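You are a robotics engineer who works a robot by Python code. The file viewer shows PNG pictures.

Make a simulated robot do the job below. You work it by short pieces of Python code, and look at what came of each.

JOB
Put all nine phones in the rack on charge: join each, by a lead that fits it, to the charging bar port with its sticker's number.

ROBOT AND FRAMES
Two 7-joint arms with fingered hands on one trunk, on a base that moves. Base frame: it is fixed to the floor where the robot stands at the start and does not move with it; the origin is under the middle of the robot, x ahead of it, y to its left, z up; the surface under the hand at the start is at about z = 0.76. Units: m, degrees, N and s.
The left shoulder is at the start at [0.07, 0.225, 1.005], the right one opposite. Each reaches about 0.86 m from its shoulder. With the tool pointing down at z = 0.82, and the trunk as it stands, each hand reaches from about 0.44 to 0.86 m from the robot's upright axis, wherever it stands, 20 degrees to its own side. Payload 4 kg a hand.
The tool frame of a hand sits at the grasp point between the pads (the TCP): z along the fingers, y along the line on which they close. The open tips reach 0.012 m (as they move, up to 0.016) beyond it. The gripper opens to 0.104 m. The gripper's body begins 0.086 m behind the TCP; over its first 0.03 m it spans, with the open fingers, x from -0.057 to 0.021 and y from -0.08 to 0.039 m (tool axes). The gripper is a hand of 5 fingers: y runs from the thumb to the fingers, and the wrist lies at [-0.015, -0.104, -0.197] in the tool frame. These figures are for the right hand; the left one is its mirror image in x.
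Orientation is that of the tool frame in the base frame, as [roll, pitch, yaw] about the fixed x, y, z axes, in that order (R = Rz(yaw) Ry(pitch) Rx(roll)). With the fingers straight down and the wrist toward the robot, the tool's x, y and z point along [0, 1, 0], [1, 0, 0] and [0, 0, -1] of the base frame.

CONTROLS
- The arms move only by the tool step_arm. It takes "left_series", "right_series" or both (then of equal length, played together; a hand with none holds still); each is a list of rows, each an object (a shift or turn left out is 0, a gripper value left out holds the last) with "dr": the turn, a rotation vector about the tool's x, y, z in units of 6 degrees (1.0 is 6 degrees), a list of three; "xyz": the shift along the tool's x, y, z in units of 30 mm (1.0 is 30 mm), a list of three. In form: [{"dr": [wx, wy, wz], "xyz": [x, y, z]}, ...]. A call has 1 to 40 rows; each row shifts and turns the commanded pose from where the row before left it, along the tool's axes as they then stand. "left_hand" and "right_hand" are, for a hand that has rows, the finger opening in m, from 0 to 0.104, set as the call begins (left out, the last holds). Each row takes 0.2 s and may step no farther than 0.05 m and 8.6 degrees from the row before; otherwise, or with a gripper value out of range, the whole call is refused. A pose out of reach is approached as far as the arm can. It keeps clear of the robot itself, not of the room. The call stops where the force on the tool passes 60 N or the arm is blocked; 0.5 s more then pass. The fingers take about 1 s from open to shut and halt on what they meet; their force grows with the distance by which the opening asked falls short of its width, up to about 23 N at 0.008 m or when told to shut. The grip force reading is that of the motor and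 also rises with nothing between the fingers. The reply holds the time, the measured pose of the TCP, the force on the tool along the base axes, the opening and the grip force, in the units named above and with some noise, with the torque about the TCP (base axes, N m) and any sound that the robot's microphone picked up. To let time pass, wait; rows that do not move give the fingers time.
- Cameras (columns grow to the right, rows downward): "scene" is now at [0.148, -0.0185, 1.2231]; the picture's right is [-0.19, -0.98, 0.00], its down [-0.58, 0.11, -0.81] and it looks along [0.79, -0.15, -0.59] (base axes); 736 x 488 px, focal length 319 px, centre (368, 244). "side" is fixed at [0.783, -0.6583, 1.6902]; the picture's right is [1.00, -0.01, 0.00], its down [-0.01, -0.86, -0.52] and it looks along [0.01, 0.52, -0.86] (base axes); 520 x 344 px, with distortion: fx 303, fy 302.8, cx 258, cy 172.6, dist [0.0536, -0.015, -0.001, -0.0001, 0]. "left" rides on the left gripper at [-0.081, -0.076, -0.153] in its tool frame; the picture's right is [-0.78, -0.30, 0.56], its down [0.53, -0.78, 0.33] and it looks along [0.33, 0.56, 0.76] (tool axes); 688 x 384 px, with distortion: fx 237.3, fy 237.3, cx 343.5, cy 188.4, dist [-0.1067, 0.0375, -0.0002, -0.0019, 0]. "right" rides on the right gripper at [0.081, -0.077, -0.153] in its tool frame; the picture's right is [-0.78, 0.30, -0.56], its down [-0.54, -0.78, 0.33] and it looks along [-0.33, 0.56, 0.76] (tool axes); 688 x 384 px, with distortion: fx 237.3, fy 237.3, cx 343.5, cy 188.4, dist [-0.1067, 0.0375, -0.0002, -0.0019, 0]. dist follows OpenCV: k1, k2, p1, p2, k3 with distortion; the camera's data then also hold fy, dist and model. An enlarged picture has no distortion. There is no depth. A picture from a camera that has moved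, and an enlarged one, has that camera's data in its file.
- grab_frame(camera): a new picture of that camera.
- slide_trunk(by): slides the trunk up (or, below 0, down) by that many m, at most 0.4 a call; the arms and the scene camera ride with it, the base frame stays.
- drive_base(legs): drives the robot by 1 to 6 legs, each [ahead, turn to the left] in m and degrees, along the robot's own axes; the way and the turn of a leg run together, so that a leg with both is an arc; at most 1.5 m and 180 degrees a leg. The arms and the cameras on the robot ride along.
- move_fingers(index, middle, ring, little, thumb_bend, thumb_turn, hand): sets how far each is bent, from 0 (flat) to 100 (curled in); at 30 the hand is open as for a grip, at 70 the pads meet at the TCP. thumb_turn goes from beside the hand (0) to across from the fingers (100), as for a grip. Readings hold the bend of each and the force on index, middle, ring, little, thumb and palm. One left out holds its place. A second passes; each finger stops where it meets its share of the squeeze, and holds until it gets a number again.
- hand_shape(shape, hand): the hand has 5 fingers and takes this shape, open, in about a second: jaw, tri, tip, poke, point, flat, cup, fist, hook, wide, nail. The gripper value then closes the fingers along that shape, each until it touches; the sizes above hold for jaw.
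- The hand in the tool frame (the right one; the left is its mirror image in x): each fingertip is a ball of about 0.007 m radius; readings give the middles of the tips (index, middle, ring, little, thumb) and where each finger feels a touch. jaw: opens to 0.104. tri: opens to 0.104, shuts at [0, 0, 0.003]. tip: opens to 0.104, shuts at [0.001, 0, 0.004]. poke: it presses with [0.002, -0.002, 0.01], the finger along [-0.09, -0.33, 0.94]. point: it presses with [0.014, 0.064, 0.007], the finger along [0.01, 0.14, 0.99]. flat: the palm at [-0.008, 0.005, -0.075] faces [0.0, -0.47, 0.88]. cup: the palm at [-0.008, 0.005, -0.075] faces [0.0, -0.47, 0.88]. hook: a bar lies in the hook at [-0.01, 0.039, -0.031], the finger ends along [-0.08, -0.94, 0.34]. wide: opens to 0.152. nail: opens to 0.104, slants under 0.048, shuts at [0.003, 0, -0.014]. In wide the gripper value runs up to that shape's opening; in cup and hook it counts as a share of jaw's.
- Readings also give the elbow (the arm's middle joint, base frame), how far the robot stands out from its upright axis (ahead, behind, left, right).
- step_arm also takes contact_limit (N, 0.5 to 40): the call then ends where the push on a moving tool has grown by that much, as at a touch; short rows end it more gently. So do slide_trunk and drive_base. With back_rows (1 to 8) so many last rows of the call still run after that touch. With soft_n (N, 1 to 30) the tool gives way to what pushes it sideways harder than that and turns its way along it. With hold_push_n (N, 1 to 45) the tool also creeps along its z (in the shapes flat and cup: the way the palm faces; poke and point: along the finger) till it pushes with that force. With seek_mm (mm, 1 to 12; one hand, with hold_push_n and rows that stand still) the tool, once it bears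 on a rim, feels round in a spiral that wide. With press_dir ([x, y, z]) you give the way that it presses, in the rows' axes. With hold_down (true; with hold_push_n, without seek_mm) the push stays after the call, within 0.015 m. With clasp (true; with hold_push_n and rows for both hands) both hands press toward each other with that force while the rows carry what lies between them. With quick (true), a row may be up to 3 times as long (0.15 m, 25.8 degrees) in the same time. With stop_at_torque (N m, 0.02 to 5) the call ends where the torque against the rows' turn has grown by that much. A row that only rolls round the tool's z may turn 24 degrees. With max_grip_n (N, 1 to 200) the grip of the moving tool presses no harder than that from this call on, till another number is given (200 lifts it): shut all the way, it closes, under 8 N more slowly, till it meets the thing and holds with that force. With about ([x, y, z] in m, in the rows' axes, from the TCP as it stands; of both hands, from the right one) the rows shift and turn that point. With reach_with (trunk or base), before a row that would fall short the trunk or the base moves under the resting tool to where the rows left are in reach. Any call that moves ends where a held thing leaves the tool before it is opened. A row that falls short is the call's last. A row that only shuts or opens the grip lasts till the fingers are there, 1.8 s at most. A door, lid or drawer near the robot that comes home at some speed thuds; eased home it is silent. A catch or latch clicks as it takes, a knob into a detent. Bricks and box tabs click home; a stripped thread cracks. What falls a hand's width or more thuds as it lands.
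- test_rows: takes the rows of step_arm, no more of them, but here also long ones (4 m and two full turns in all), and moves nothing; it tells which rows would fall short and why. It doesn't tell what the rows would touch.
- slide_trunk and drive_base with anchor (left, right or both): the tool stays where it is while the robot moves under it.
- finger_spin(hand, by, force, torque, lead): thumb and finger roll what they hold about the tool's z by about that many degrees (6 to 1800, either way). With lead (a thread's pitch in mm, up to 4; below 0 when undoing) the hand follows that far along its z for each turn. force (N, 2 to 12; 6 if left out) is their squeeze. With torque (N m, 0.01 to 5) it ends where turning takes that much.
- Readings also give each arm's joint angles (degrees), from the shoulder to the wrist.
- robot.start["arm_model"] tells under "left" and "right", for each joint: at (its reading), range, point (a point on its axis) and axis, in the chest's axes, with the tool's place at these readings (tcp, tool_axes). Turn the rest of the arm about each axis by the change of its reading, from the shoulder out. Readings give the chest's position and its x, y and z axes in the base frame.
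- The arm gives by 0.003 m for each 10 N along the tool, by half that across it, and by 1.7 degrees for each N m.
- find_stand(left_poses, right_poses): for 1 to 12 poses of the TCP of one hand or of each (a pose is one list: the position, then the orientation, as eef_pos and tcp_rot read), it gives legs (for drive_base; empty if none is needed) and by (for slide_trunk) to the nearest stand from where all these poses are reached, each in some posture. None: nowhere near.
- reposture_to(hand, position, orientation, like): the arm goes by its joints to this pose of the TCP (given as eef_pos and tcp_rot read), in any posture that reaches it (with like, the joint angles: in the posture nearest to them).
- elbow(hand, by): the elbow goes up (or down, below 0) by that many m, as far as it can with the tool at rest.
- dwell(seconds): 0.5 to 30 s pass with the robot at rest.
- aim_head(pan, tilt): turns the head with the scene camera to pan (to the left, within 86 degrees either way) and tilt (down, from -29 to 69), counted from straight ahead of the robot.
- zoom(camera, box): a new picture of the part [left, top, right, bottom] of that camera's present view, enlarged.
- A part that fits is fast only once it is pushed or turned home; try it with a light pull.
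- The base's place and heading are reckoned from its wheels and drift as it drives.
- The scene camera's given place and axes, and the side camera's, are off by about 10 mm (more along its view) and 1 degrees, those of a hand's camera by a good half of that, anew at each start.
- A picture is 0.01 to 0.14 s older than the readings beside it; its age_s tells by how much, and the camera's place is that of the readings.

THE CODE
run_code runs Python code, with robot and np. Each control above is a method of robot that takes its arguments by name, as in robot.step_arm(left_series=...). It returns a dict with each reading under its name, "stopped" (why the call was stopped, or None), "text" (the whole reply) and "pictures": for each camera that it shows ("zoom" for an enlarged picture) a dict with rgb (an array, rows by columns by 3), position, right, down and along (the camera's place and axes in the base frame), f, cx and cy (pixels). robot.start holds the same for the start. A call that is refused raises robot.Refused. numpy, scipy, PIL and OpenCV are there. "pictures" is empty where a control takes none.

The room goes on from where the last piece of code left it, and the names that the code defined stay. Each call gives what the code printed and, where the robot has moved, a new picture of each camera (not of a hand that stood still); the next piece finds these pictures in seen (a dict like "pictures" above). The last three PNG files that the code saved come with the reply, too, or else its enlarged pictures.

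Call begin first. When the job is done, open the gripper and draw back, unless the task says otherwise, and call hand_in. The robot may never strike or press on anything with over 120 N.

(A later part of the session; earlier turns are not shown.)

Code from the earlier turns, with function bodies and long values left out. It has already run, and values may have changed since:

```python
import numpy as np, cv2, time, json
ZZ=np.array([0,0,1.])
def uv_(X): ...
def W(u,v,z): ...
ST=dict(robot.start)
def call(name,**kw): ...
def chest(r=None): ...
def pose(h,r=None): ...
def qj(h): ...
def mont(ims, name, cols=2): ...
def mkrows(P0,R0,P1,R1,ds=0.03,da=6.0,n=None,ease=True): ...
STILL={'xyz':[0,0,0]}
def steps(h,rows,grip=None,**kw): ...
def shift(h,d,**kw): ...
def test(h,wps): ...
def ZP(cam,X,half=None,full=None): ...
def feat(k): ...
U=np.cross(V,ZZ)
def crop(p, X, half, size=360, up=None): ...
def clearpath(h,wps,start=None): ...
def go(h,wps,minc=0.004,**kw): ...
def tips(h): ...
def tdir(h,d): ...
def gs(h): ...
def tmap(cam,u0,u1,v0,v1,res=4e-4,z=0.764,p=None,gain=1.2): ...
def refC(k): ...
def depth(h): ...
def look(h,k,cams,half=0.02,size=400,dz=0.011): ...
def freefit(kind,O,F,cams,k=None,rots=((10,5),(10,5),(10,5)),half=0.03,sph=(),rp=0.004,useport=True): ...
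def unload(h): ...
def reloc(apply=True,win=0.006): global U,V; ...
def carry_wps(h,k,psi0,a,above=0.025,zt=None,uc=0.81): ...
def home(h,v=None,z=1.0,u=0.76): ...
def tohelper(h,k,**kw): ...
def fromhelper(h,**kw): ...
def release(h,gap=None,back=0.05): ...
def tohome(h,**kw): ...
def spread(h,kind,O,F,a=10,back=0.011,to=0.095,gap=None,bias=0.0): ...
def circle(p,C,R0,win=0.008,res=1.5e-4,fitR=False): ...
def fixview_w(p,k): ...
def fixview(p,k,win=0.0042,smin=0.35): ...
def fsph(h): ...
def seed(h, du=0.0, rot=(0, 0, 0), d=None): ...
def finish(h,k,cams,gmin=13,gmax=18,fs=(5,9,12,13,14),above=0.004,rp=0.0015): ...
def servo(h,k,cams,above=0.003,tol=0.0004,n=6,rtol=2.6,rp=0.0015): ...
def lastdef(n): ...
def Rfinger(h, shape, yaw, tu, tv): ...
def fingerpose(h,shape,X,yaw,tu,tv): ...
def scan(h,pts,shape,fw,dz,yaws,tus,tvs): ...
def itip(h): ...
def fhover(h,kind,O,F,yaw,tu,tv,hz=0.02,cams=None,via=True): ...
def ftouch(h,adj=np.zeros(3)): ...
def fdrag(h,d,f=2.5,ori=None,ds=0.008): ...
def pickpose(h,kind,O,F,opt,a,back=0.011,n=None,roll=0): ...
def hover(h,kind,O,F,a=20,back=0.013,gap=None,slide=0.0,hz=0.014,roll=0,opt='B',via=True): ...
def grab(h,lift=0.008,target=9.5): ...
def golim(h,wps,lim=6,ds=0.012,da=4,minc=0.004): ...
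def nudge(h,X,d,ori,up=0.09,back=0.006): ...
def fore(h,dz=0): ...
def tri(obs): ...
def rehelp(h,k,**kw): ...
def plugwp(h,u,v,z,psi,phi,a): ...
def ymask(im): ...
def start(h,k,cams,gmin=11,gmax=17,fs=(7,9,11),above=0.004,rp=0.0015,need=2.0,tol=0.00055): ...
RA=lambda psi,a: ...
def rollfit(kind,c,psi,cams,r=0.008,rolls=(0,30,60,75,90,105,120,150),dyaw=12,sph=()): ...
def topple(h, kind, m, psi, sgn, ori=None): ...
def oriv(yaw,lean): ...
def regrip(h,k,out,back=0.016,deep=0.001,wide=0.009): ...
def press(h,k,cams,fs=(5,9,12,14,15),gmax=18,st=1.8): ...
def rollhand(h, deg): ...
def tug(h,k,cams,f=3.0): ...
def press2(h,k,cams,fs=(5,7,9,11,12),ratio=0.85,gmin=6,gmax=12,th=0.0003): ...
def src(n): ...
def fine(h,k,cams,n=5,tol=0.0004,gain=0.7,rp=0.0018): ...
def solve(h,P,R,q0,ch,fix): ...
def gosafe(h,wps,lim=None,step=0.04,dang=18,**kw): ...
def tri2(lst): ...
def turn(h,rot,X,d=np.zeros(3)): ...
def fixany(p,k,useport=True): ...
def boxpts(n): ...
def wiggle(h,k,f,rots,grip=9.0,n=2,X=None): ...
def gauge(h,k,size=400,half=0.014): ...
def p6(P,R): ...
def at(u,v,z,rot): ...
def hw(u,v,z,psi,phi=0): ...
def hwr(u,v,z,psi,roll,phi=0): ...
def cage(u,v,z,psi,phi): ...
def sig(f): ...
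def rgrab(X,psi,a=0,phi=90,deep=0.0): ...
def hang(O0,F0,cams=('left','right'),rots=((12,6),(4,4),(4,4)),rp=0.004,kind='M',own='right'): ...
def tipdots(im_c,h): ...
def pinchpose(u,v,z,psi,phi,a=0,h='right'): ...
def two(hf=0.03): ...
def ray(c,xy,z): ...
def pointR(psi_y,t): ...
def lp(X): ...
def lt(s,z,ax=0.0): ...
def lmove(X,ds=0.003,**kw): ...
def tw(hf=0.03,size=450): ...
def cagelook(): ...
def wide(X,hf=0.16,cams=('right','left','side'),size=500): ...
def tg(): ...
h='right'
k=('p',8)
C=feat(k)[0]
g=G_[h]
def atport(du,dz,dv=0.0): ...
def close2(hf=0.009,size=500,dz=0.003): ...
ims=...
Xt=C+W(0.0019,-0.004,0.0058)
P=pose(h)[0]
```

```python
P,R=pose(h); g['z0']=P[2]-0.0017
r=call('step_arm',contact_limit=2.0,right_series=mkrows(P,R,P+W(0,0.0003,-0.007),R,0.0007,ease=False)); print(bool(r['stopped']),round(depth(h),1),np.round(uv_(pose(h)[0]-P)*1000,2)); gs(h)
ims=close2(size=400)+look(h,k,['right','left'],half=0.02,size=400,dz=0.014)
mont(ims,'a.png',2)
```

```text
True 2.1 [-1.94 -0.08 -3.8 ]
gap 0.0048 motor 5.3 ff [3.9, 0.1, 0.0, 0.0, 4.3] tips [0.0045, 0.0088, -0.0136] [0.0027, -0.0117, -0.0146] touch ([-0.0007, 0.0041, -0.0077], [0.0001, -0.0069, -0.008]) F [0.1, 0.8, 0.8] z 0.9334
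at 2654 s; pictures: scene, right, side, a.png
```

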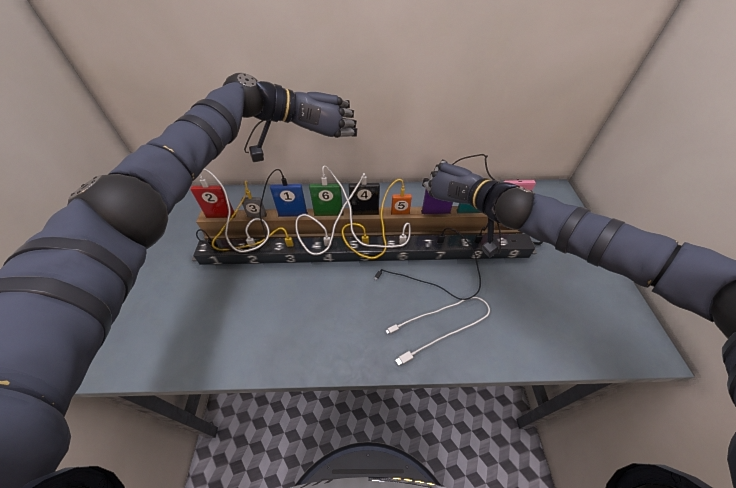

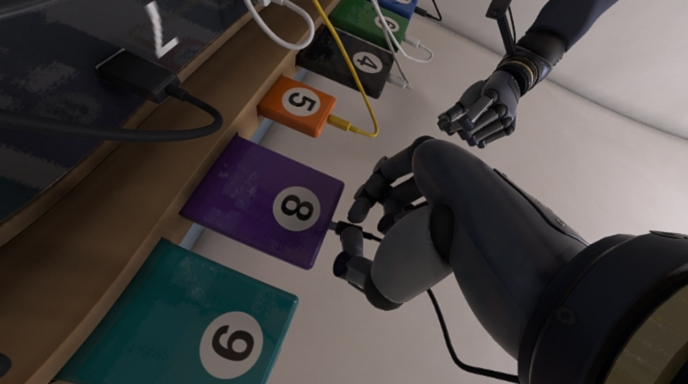

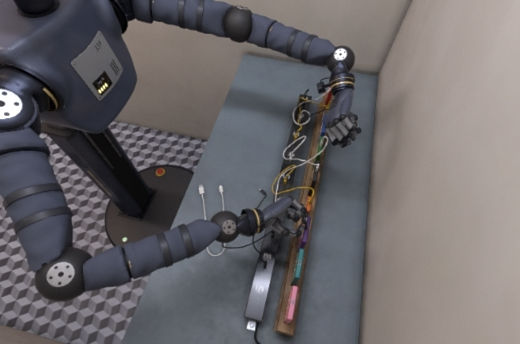

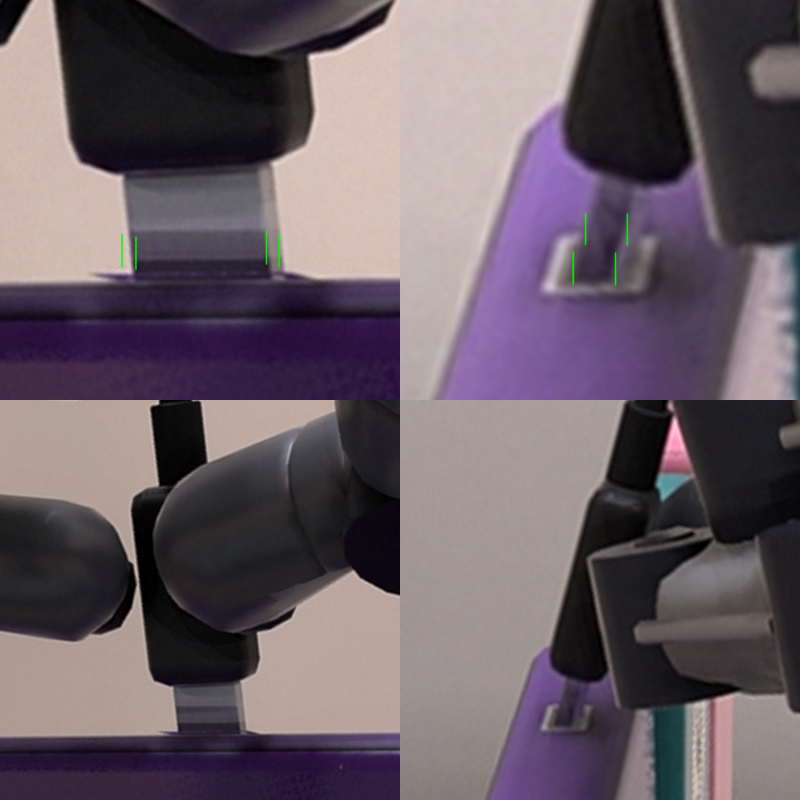

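```python
P,R=pose(h)
r=steps(h,mkrows(P,R,P+W(0.0035,-0.0003,0),R,0.0007,ease=False)+[STILL]*4,hold_push_n=2.0,press_dir=tdir(h,-ZZ)); print(round(depth(h),1),np.round(uv_(pose(h)[0]-P)*1000,2),np.round(uv_(r['right_mean force']),1)); gs(h)
ims=close2(size=400)+look(h,k,['right','left'],half=0.02,size=400,dz=0.014)
mont(ims,'a.png',2)
```

```text
STOPPED: stopped in row 6 (right hand): the held thing left the tool; the commanded pose is now the measured one
Traceback (most recent call last):
  File "code380", line 2, in <module>
    r=steps(h,mkrows(P,R,P+W(0.0035,-0.0003,0),R,0.0007,ease=False)+[STILL]*4,hold_push_n=2.0,press_dir=tdir(h,-ZZ)); print(round(depth(h),1),np.round(uv_(pose(h)[0]-P)*1000,2),np.round(uv_(r['right_mean force']),1)); gs(h)
                                                                                                                                                                                              ~^^^^^^^^^^^^^^^^^^^^
KeyError: 'right_mean force'
at 2655 s; pictures: scene, right, side
```

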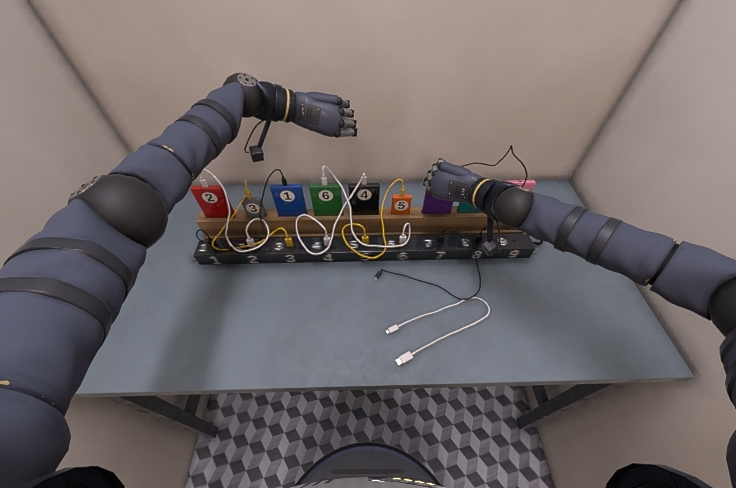

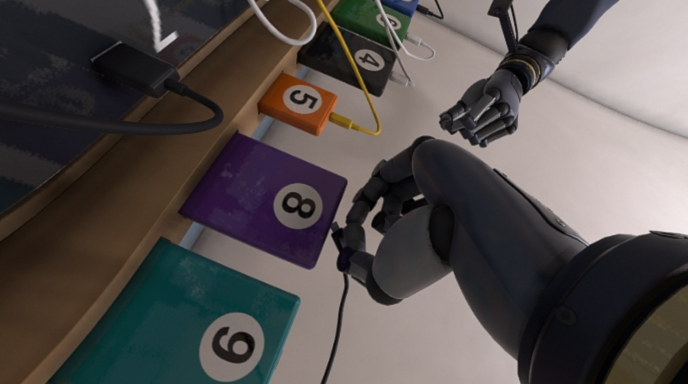

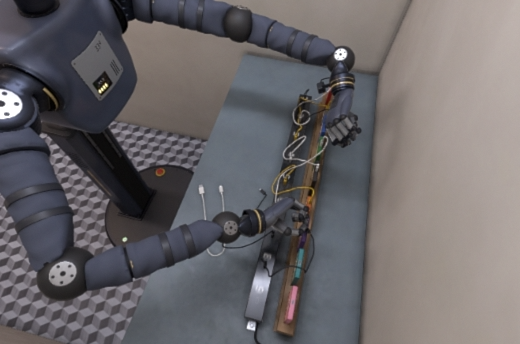

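```python
gs(h)
mont(look(h,k,['right','left','side'],half=0.03,size=500,dz=0.01)+wide(W(0.96,-0.22,0.92),0.13,('scene','left','side'),500),'a.png',3)
```

```text
gap 0.0001 motor 4.9 ff [0.1, 0.0, 0.0, 0.0, 0.0] tips [0.0043, 0.0049, -0.0132] [0.0018, -0.0076, -0.0145] touch None F [-0.7, 0.5, -0.5] z 0.9323
at 2657 s; pictures: a.png
```

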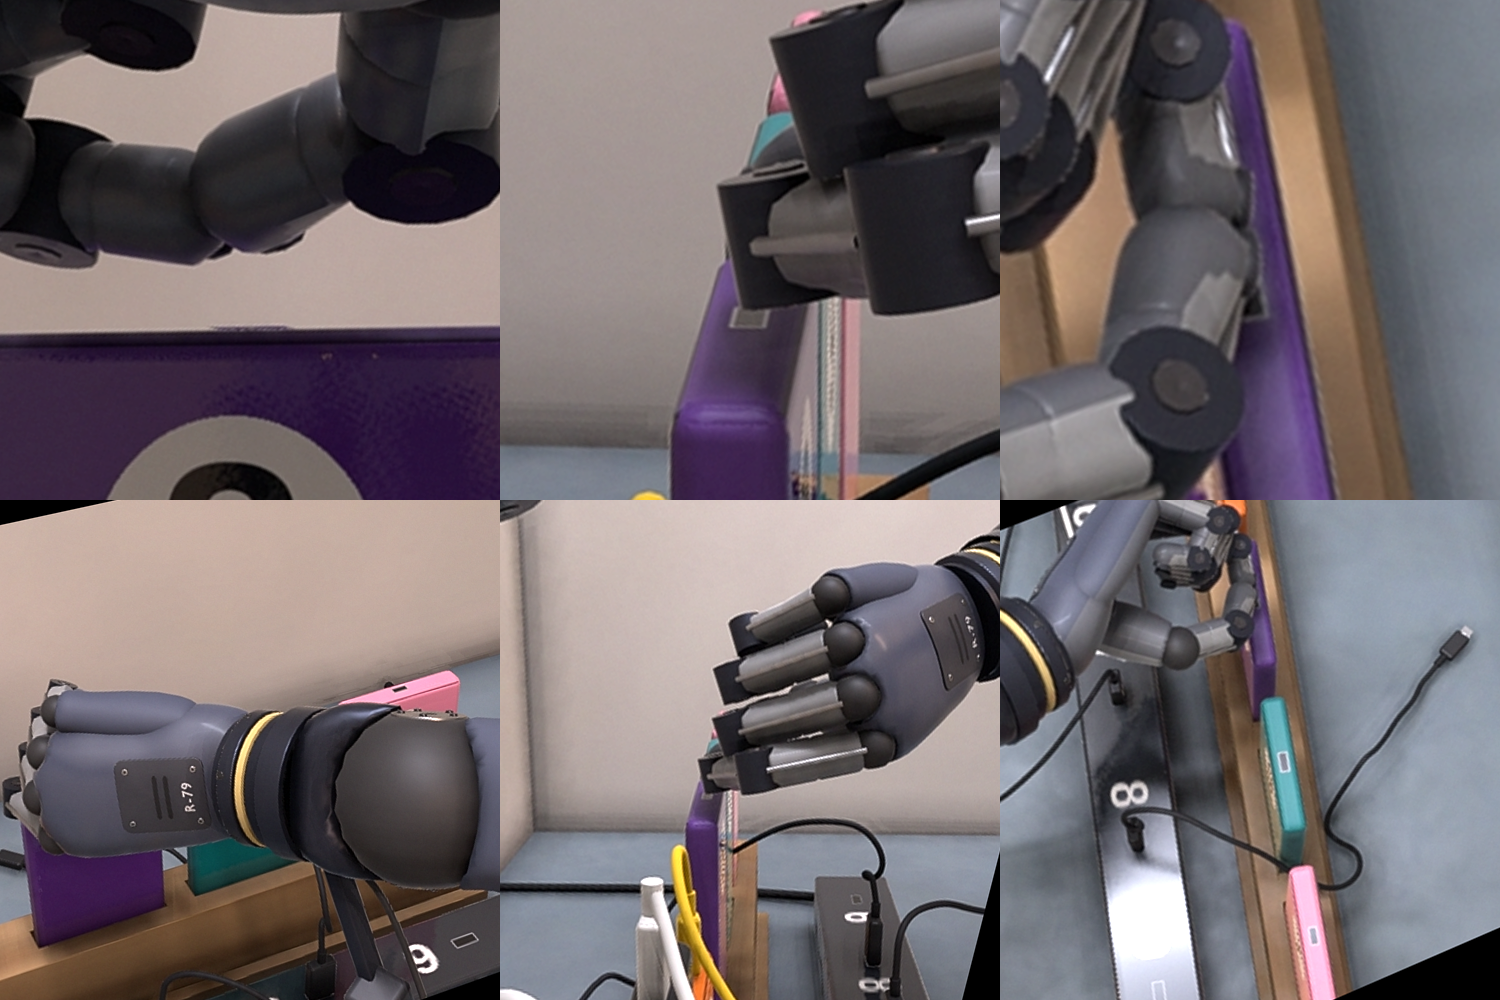

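```python
shift(h,ZZ*0.02-U*0.02,ds=0.01)
P,R=pose(h)
go(h,[(P-U*0.08+ZZ*0.04,R),pinchpose(0.84,-0.25,0.97,180,55)],ds=0.015)
X0=W(0.93,-0.25,0.85)
QS=[crop(ZP(c_,X0,0.09),X0,0.075,500) for c_ in ('right','left','side')]
mont([np.clip(q['rgb']*1.6,0,255).astype(np.uint8) for q in QS]+[tmap('side',0.85,1.15,-0.36,-0.06,res=0.0006)],'a.png',2)
```

```text
at 2662 s; pictures: scene, right, side, a.png
```

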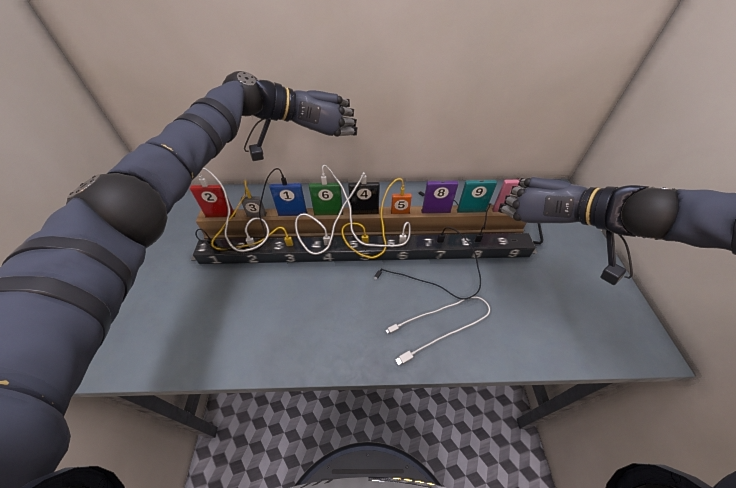

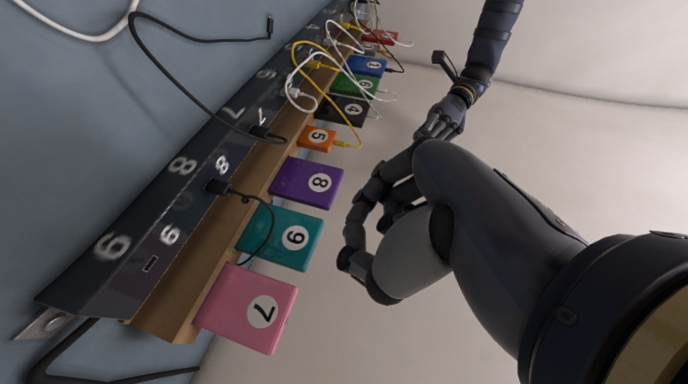

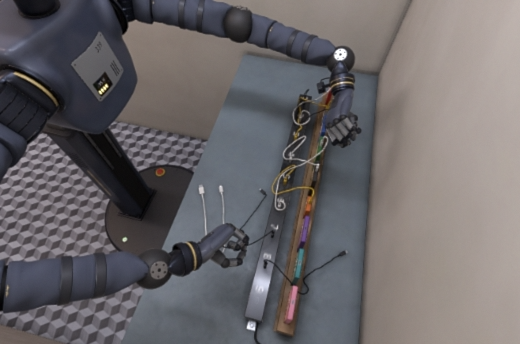

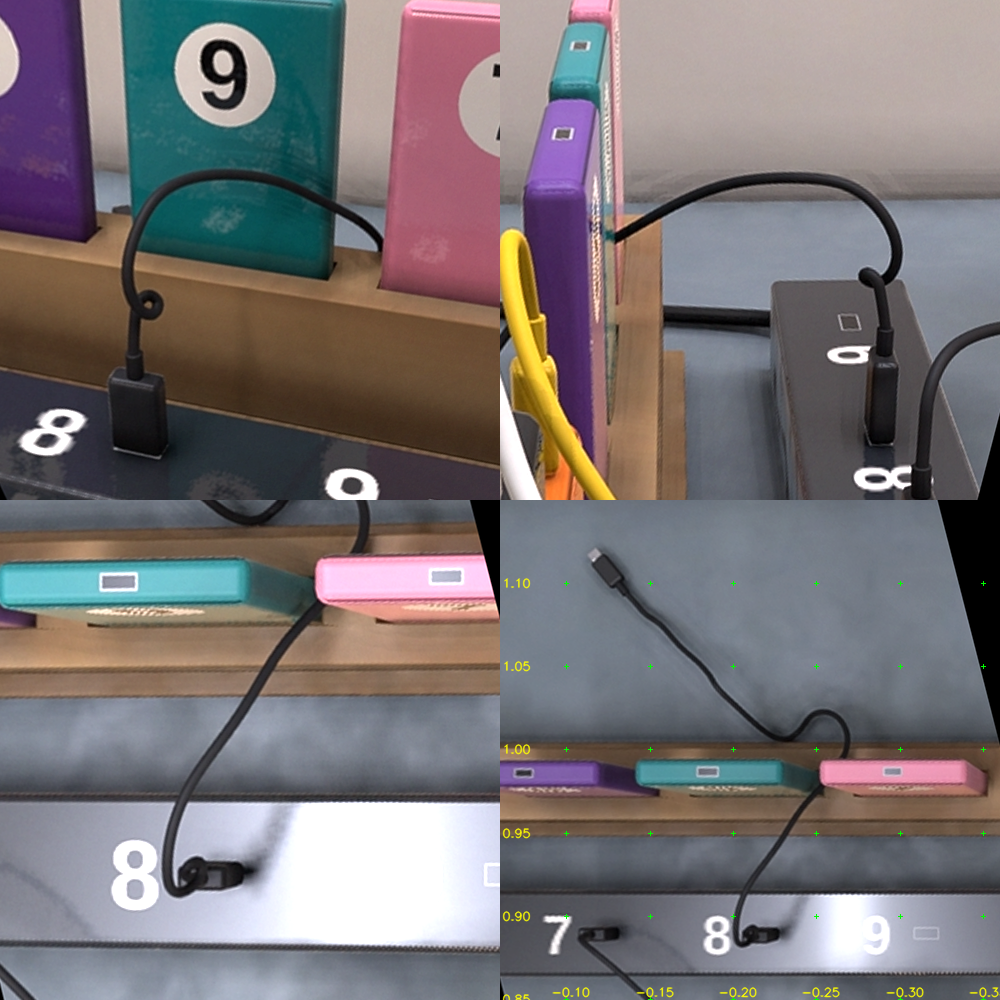

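```python
for pr,pl in (((235,176),(250,182)),((160,193),(345,188))):
    print(uv_(np.array(tri2([(QS[0],pr),(QS[1],pl)]))))
steps(h,[STILL]*4,grip=0.028)
wps=[pinchpose(0.885,-0.228,0.92,158,40),pinchpose(0.921,-0.242,0.866,158,40)]
print(test(h,wps)[:60],clearpath(h,wps))
golim(h,wps,lim=4,ds=0.008)
X0=tips(h)[[0,4]].mean(0)
mont(wide(X0,0.05,('right','left','side'),500),'a.png',3)
```

```text
[ 0.9303 -0.2452  0.873 ]
[ 0.9041 -0.2322  0.8758]
every row is in reach
right fingertips at the last pose, as  (0.0206, 'pip_r', 'ph9')
armclear ((0.0218, 'pip_r', 'ph9'), array([ 0.9303, -0.2456,  0.8575])) elbow [ 0.5615 -0.4223  1.1973]
at 2669 s; pictures: scene, right, side, a.png
```

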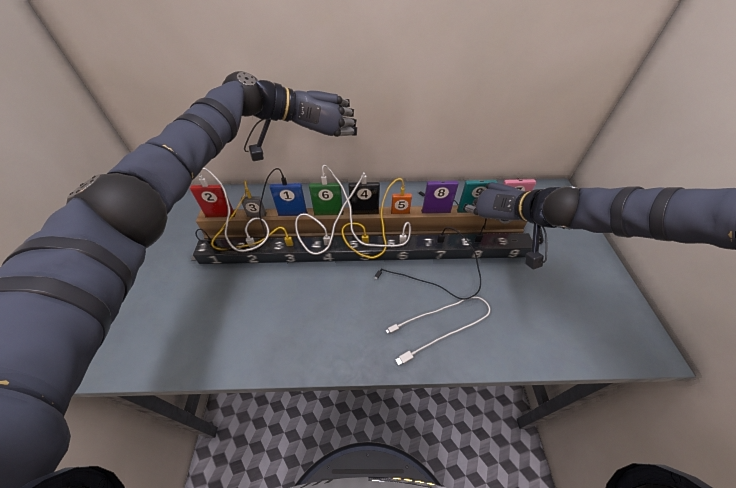

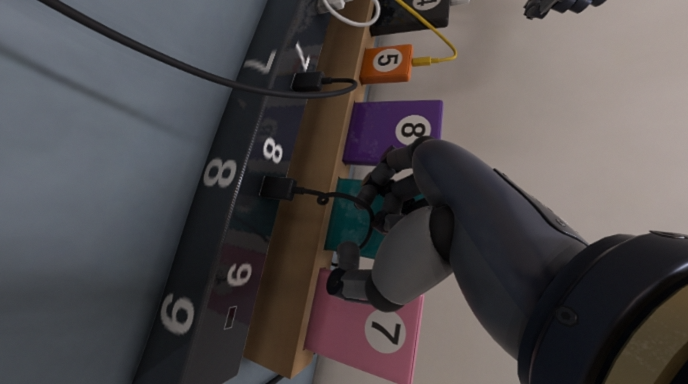

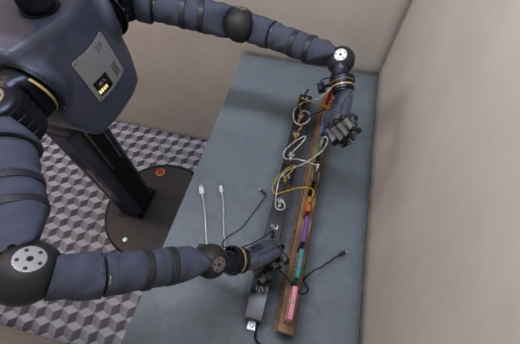

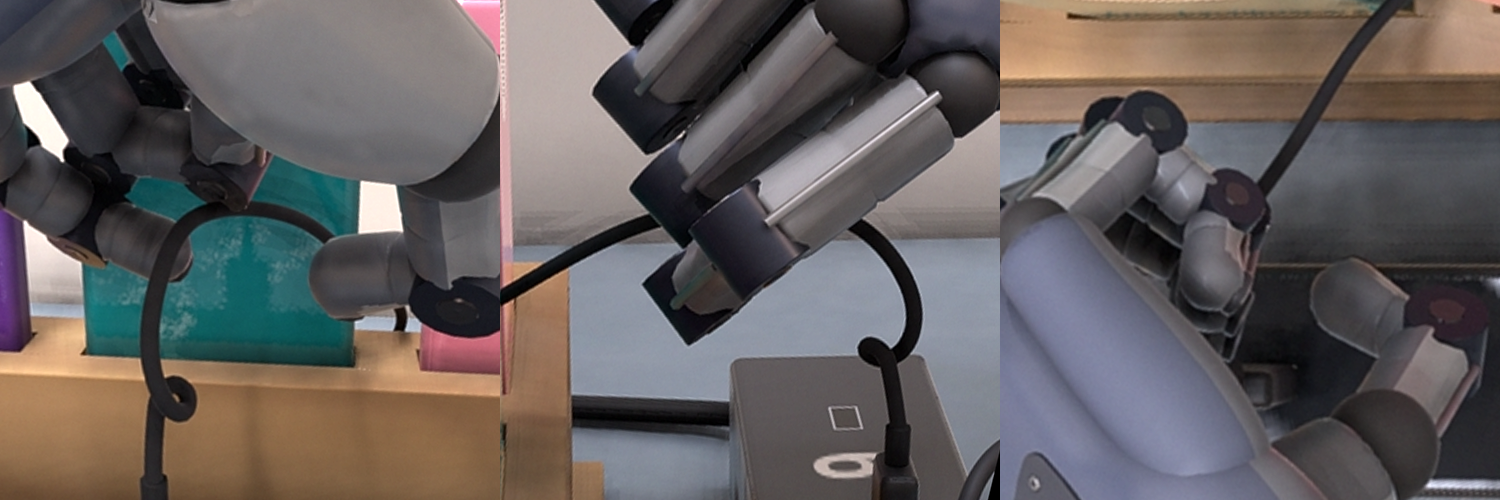

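```python
shift(h,-ZZ*0.002); steps(h,[STILL]*6,grip=0.0,max_grip_n=5); gs(h)
golim(h,[pinchpose(0.92,-0.25,0.92,158,35),pinchpose(0.93,-0.26,0.98,158,25)],lim=2.5,ds=0.006); gs(h)
mont(wide(W(0.96,-0.24,0.88),0.14,('right','left','side'),500),'a.png',3)
```

```text
gap 0.0 motor 4.3 ff [0.0, 0.1, 0.1, 0.1, 0.1] tips [0.0039, 0.0044, -0.0129] [0.0021, -0.0062, -0.0138] touch None F [0.2, 0.2, 0.2] z 0.8556
armclear ((0.0764, 'pip_m', 'ph9'), array([ 0.9367, -0.2638,  0.9665])) elbow [ 0.5638 -0.4041  1.2916]
gap 0.0 motor 5.1 ff [0.0, 0.1, 0.0, 0.0, 0.0] tips [0.005, 0.004, -0.0141] [0.0021, -0.0062, -0.0138] touch None F [0.5, 0.1, -0.9] z 0.9667
at 2679 s; pictures: scene, right, side, a.png
```

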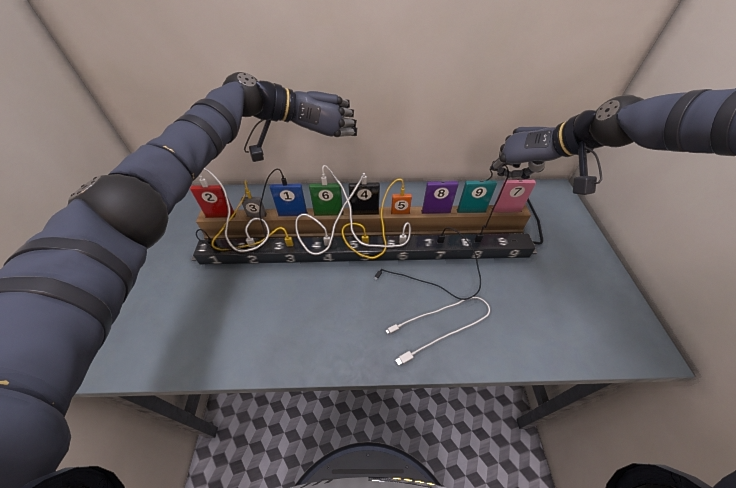

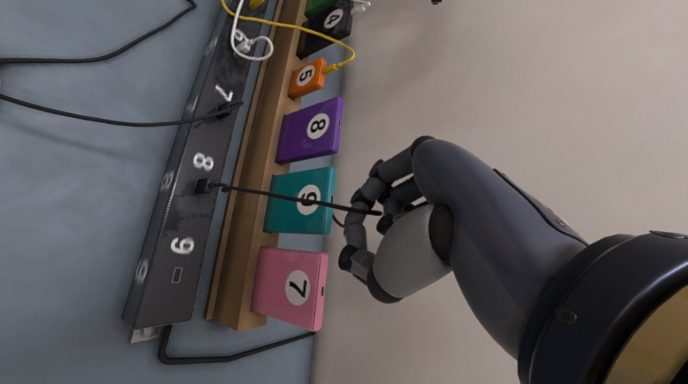

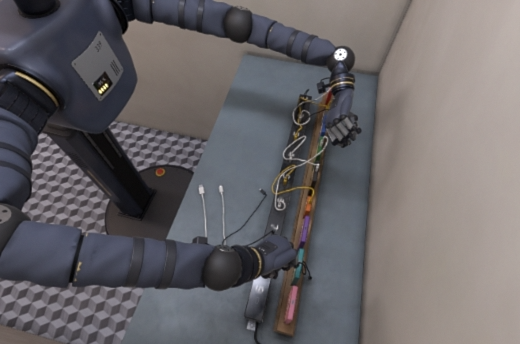

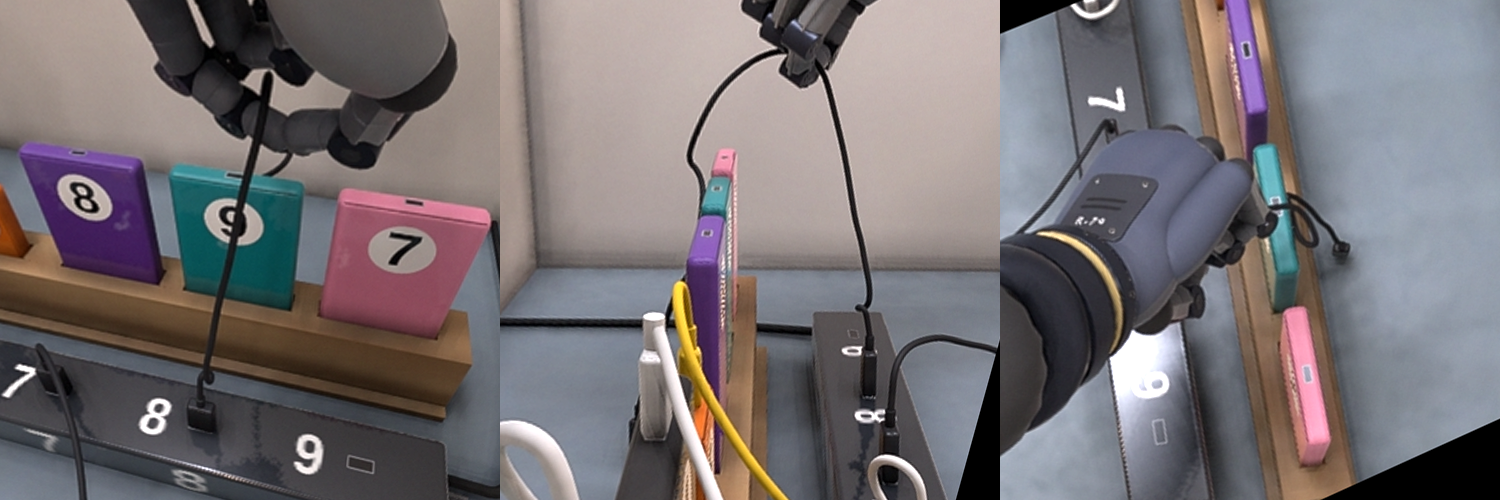

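```python
print(uv_(ST['right_elbow']))
golim(h,[pinchpose(0.945,-0.262,1.065,158,25)],lim=2.5,ds=0.006); gs(h)
mont(wide(W(0.96,-0.24,0.95),0.14,('right','left','side'),500),'a.png',3)
```

```text
[ 0.5638 -0.4041  1.2916]
armclear ((0.1024, 'forearm0.0', 'wallR'), array([ 0.9529, -0.266 ,  1.0547])) elbow [ 0.5512 -0.4142  1.294 ]
gap 0.0 motor 5.1 ff [0.0, 0.0, 0.0, 0.0, 0.0] tips [0.005, 0.004, -0.0141] [0.0021, -0.0062, -0.0138] touch None F [0.0, 0.6, -0.8] z 1.053
at 2686 s; pictures: scene, right, side, a.png
```

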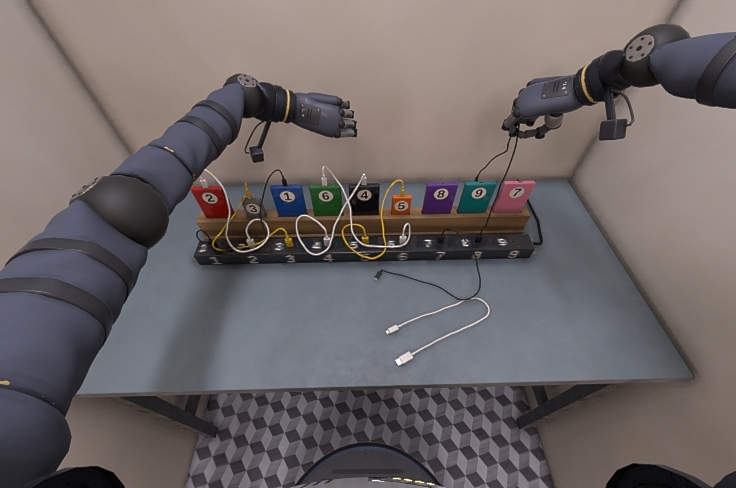

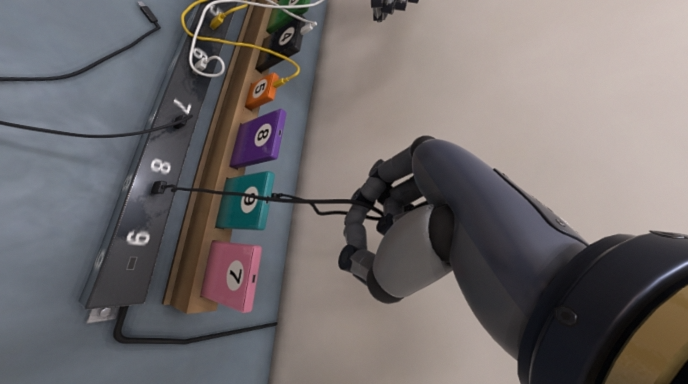

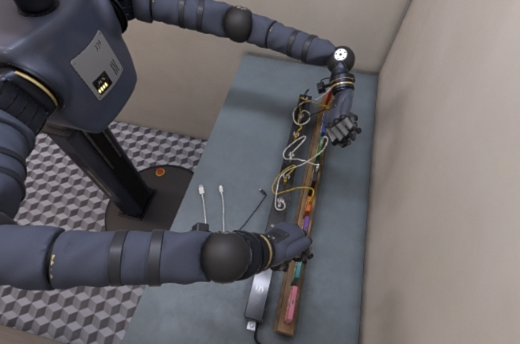

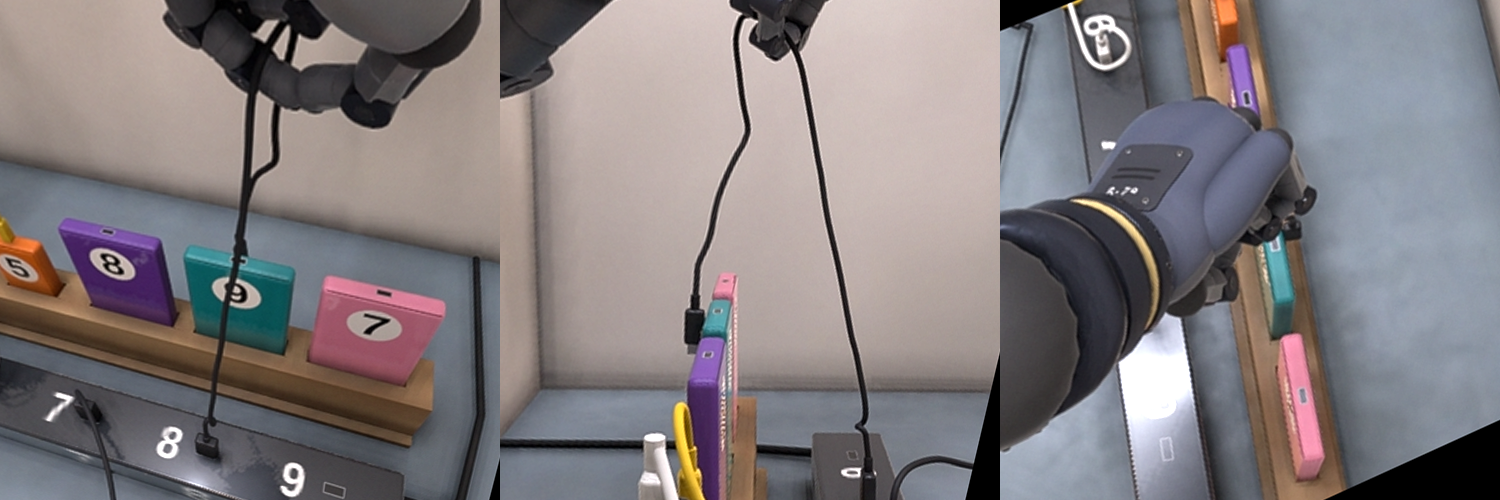

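```python
golim(h,[pinchpose(0.94,-0.262,1.094,158,25)],lim=2.5,ds=0.006)
ims=wide(W(0.96,-0.24,0.98),0.12,('left',),500)
golim(h,[pinchpose(0.86,-0.27,1.098,150,25)],lim=2.5,ds=0.008)
print(uv_(ST['right_elbow']))
wps=[pinchpose(0.79,-0.27,1.06,125,15),pinchpose(0.74,-0.28,0.99,110,10)]
gosafe(h,wps,ds=0.008); call('dwell',seconds=1.5); gs(h)
mont(ims+wide(W(0.78,-0.28,0.89),0.14,('right','left','side'),500),'a.png',2)
```

```text
STOPPED: stopped in row 6 (right hand): the force on the tool changed by as much as was asked; the commanded pose now lies on the row's line, as far along as the tool got
armclear ((0.1014, 'forearm0.0', 'wallR'), array([ 0.948 , -0.2663,  1.0791])) elbow [ 0.5489 -0.4149  1.3034]
Traceback (most recent call last):
  File "code386", line 1, in <module>
    golim(h,[pinchpose(0.94,-0.262,1.094,158,25)],lim=2.5,ds=0.006)
    ~~~~~^^^^^^^^^^^^^^^^^^^^^^^^^^^^^^^^^^^^^^^^^^^^^^^^^^^^^^^^^^
RuntimeError: stopped
at 2691 s; pictures: scene, right, side
```

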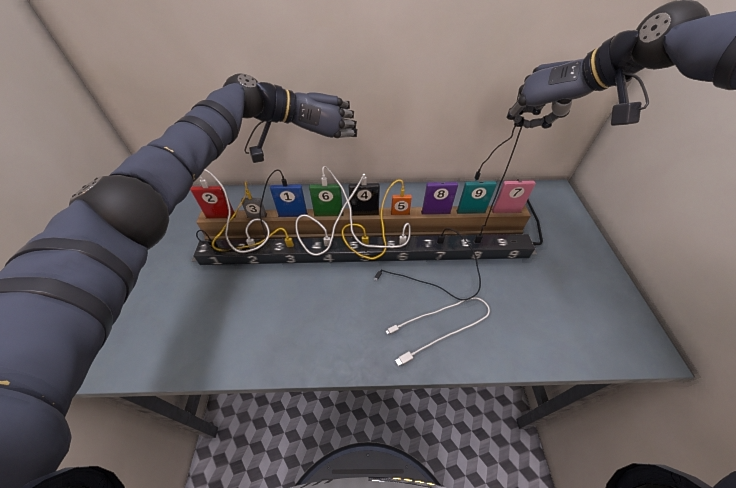

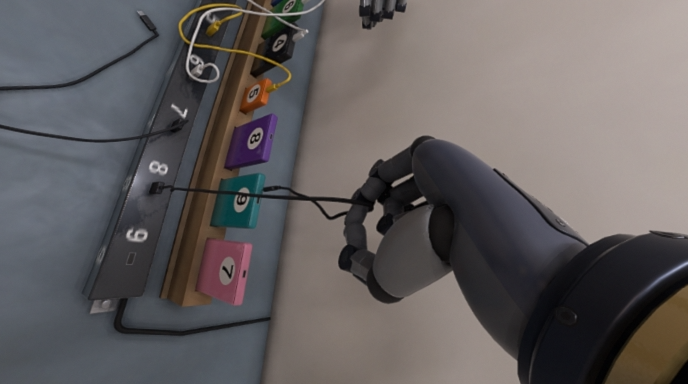

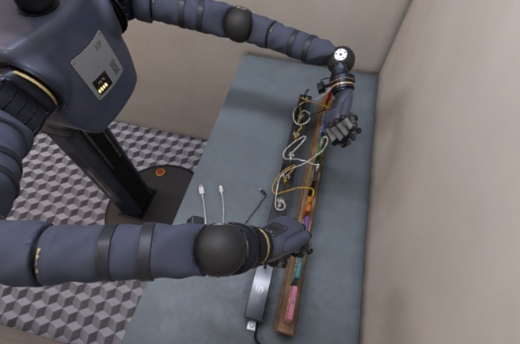

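```python
gs(h)
mont(wide(W(0.97,-0.24,0.99),0.12,('left','right'),450)+wide(feat(('b',8))[0]+ZZ*0.02,0.03,('left','right'),450),'a.png',2)
```

```text
gap 0.0 motor 4.8 ff [0.0, 0.0, 0.0, 0.1, 0.1] tips [0.005, 0.004, -0.0141] [0.0021, -0.0062, -0.0138] touch None F [0.0, 0.2, -3.1] z 1.0785
at 2694 s; pictures: a.png
```

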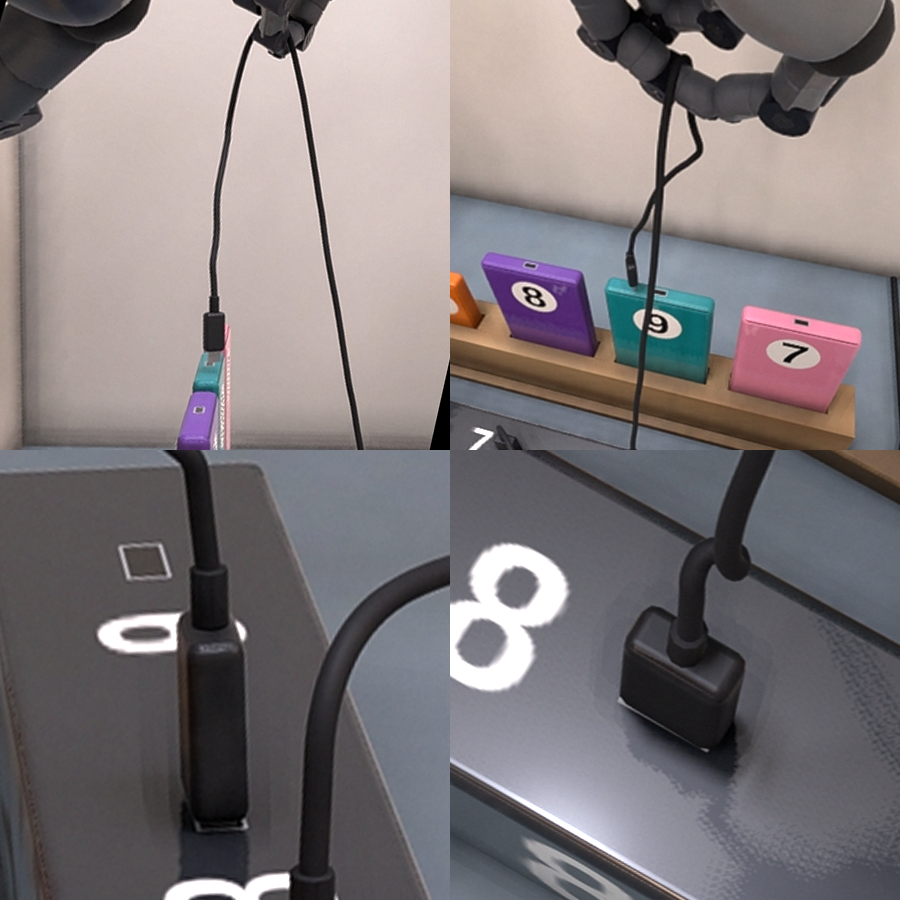

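```python
P,R=pose(h)
go(h,[(P+W(-0.055,0.012,0.001),R)],ds=0.008); gs(h)
wps=[pinchpose(0.83,-0.255,1.07,140,20),pinchpose(0.745,-0.275,0.99,115,10)]
gosafe(h,wps,ds=0.008); call('dwell',seconds=1.5); gs(h)
mont(wide(W(0.78,-0.27,0.89),0.14,('right','left','side'),500),'a.png',3)
```

```text
gap 0.0 motor 4.8 ff [0.1, 0.0, 0.0, 0.0, 0.0] tips [0.005, 0.004, -0.0141] [0.0021, -0.0062, -0.0138] touch None F [0.5, -0.3, -0.7] z 1.0813
wp [ 0.8367 -0.2603  1.057 ] elbow [ 0.4651 -0.4688  1.281 ] [ 124.   67. -125.  108.  -89.   43.  165.] (0.0458, 'forearm0.0', 'wallR')
wp [ 0.7474 -0.2784  0.9757] elbow [ 0.4363 -0.3798  0.9539] [  18.   39.    6.  125. -133.  100.  172.] (0.1349, 'forearm0.0', 'wallR')
gap 0.0 motor 5.1 ff [0.0, 0.0, 0.0, 0.0, 0.1] tips [0.005, 0.004, -0.0141] [0.0021, -0.0062, -0.0138] touch None F [0.2, -0.1, 0.3] z 0.9756
Traceback (most recent call last):
  File "code388", line 5, in <module>
    mont(wide(W(0.78,-0.27,0.89),0.14,('right','left','side'),500),'a.png',3)
         ~~~~^^^^^^^^^^^^^^^^^^^^^^^^^^^^^^^^^^^^^^^^^^^^^^^^^^^^^
  File "code353", line 2, in wide
    def wide(X,hf=0.16,cams=('right','left','side'),size=500): return [np.clip(crop(ZP(c_,X,hf*1.15),X,hf,size)['rgb']*1.5,0,255).astype(np.uint8) for c_ in cams]
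                                                                               ~~~~^^^^^^^^^^^^^^^^^^^^^^^^^^^^
TypeError: 'NoneType' object is not subscriptable
at 2710 s; pictures: scene, right, side, 5715_zoom.png
```

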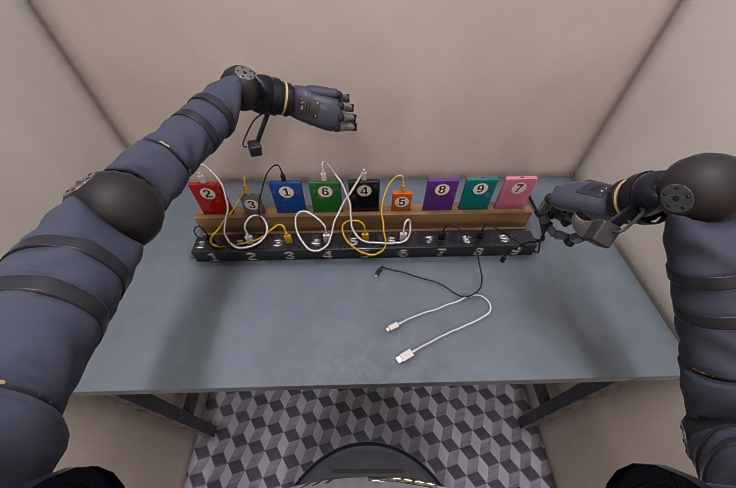

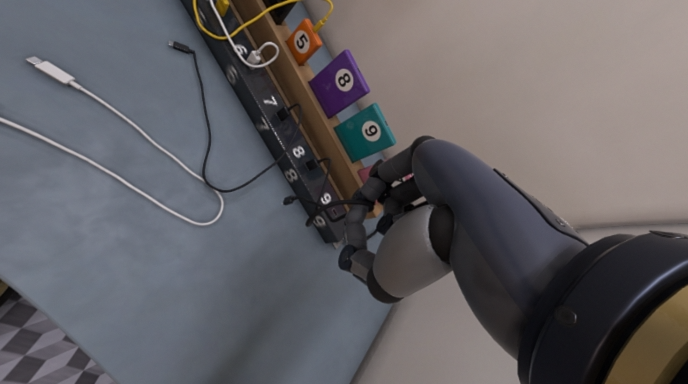

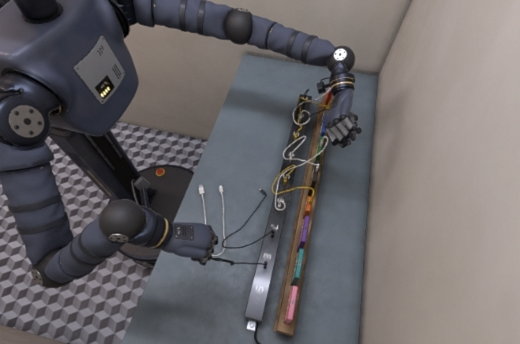

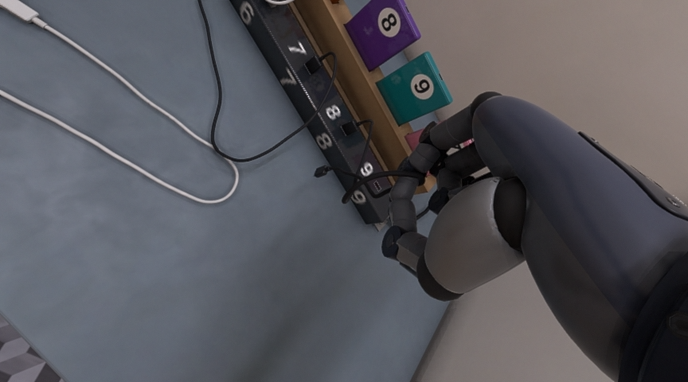

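```python
def wide(X,hf=0.16,cams=('right','left','side'),size=500):
    out=[]
    for c_ in cams:
        p=ZP(c_,X,hf*1.15)
        if p is not None: out.append(np.clip(crop(p,X,hf,size)['rgb']*1.5,0,255).astype(np.uint8))
    return out
print(chest()[0],np.round(qj('right')),[ (j['range']) for j in robot.start['arm_model']['right']['joints']] if 'joints' in robot.start['arm_model']['right'] else robot.start['arm_model']['right'].keys())
X0=W(0.77,-0.27,0.87)
QS=[crop(ZP(c_,X0,0.12),X0,0.10,500) for c_ in ('right','scene','side')]
mont([np.clip(q['rgb']*1.6,0,255).astype(np.uint8) for q in QS],'a.png',3)
```

```text
[ 0.2836 -0.0164  1.1942] [  18.   39.    6.  125. -133.  100.  172.] dict_keys(['at', 'range', 'point', 'axis', 'slides', 'tcp', 'tool_axes'])
at 2713 s; pictures: a.png
```

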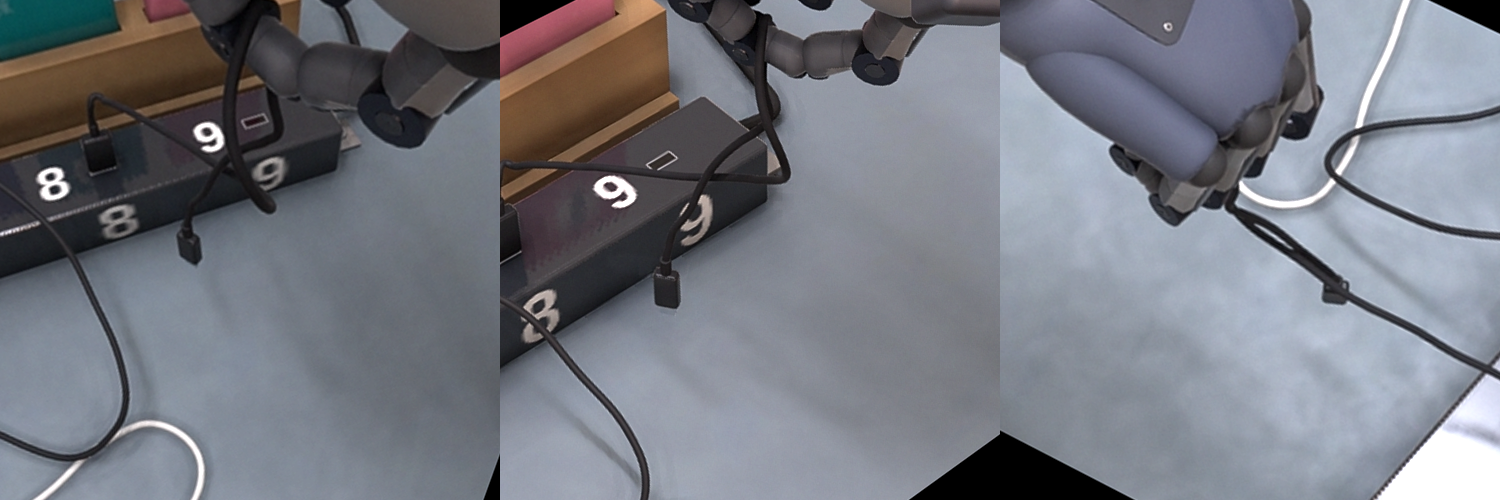

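```python
print(robot.start['arm_model']['right']['range'])
a=np.array(tri2([(QS[0],(189,256)),(QS[1],(167,303)),(QS[2],(336,298))])); print(uv_(a))
for ps,ph in ((115,10),(125,20),(135,25),(100,15),(125,10)):
    wps=[pinchpose(0.695,-0.315,0.935,ps,ph),pinchpose(0.74,-0.365,0.86,ps,ph),pinchpose(0.785,-0.41,0.80,ps,ph)]
    print(ps,ph,test(h,wps)[:260].split('\n')[0],clearpath(h,wps))
```

```text
[[-66.0, 170.0], [-23.0, 147.0], [-147.0, 147.0], [2.0, 144.0], [-164.0, 164.0], [-115.0, 115.0], [-172.0, 172.0]]
[ 0.8026 -0.2519  0.8248]
115 10 every row is in reach (0.0486, 'pip_i', 'bar')
125 20 every row is in reach (0.0488, 'pip_i', 'table')
135 25 every row is in reach (0.048, 'pip_i', 'table')
100 15 every row is in reach (0.048, 'pip_i', 'bar')
125 10 every row is in reach (0.0499, 'pip_i', 'table')
at 2716 s; pictures: scene, side
```

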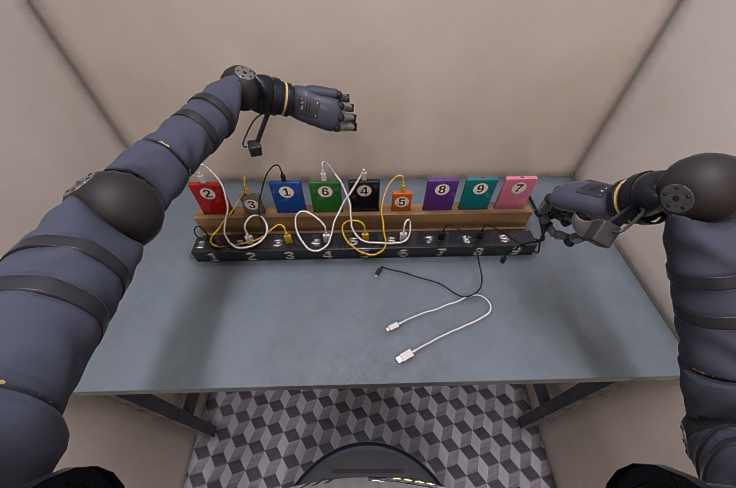

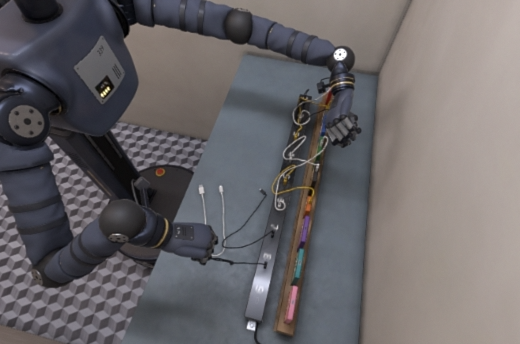

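```python
gosafe(h,[pinchpose(0.68,-0.305,0.935,115,10)],ds=0.008); call('dwell',seconds=1); gs(h)
X0=W(0.74,-0.29,0.83)
QS=[crop(ZP(c_,X0,0.12),X0,0.10,500) for c_ in ('right','scene','side')]
mont([np.clip(q['rgb']*1.6,0,255).astype(np.uint8) for q in QS],'a.png',3)
```

```text
wp [ 0.6824 -0.3085  0.9216] elbow [ 0.3327 -0.3728  0.9335] [  -5.   36.   22.  132. -131.   92.  164.] (0.1436, 'forearm0.0', 'wallR')
gap 0.0 motor 4.8 ff [0.0, 0.0, 0.0, 0.0, 0.0] tips [0.005, 0.004, -0.0141] [0.0021, -0.0062, -0.0138] touch None F [0.5, -0.9, -0.2] z 0.9215
at 2724 s; pictures: scene, right, side, a.png
```

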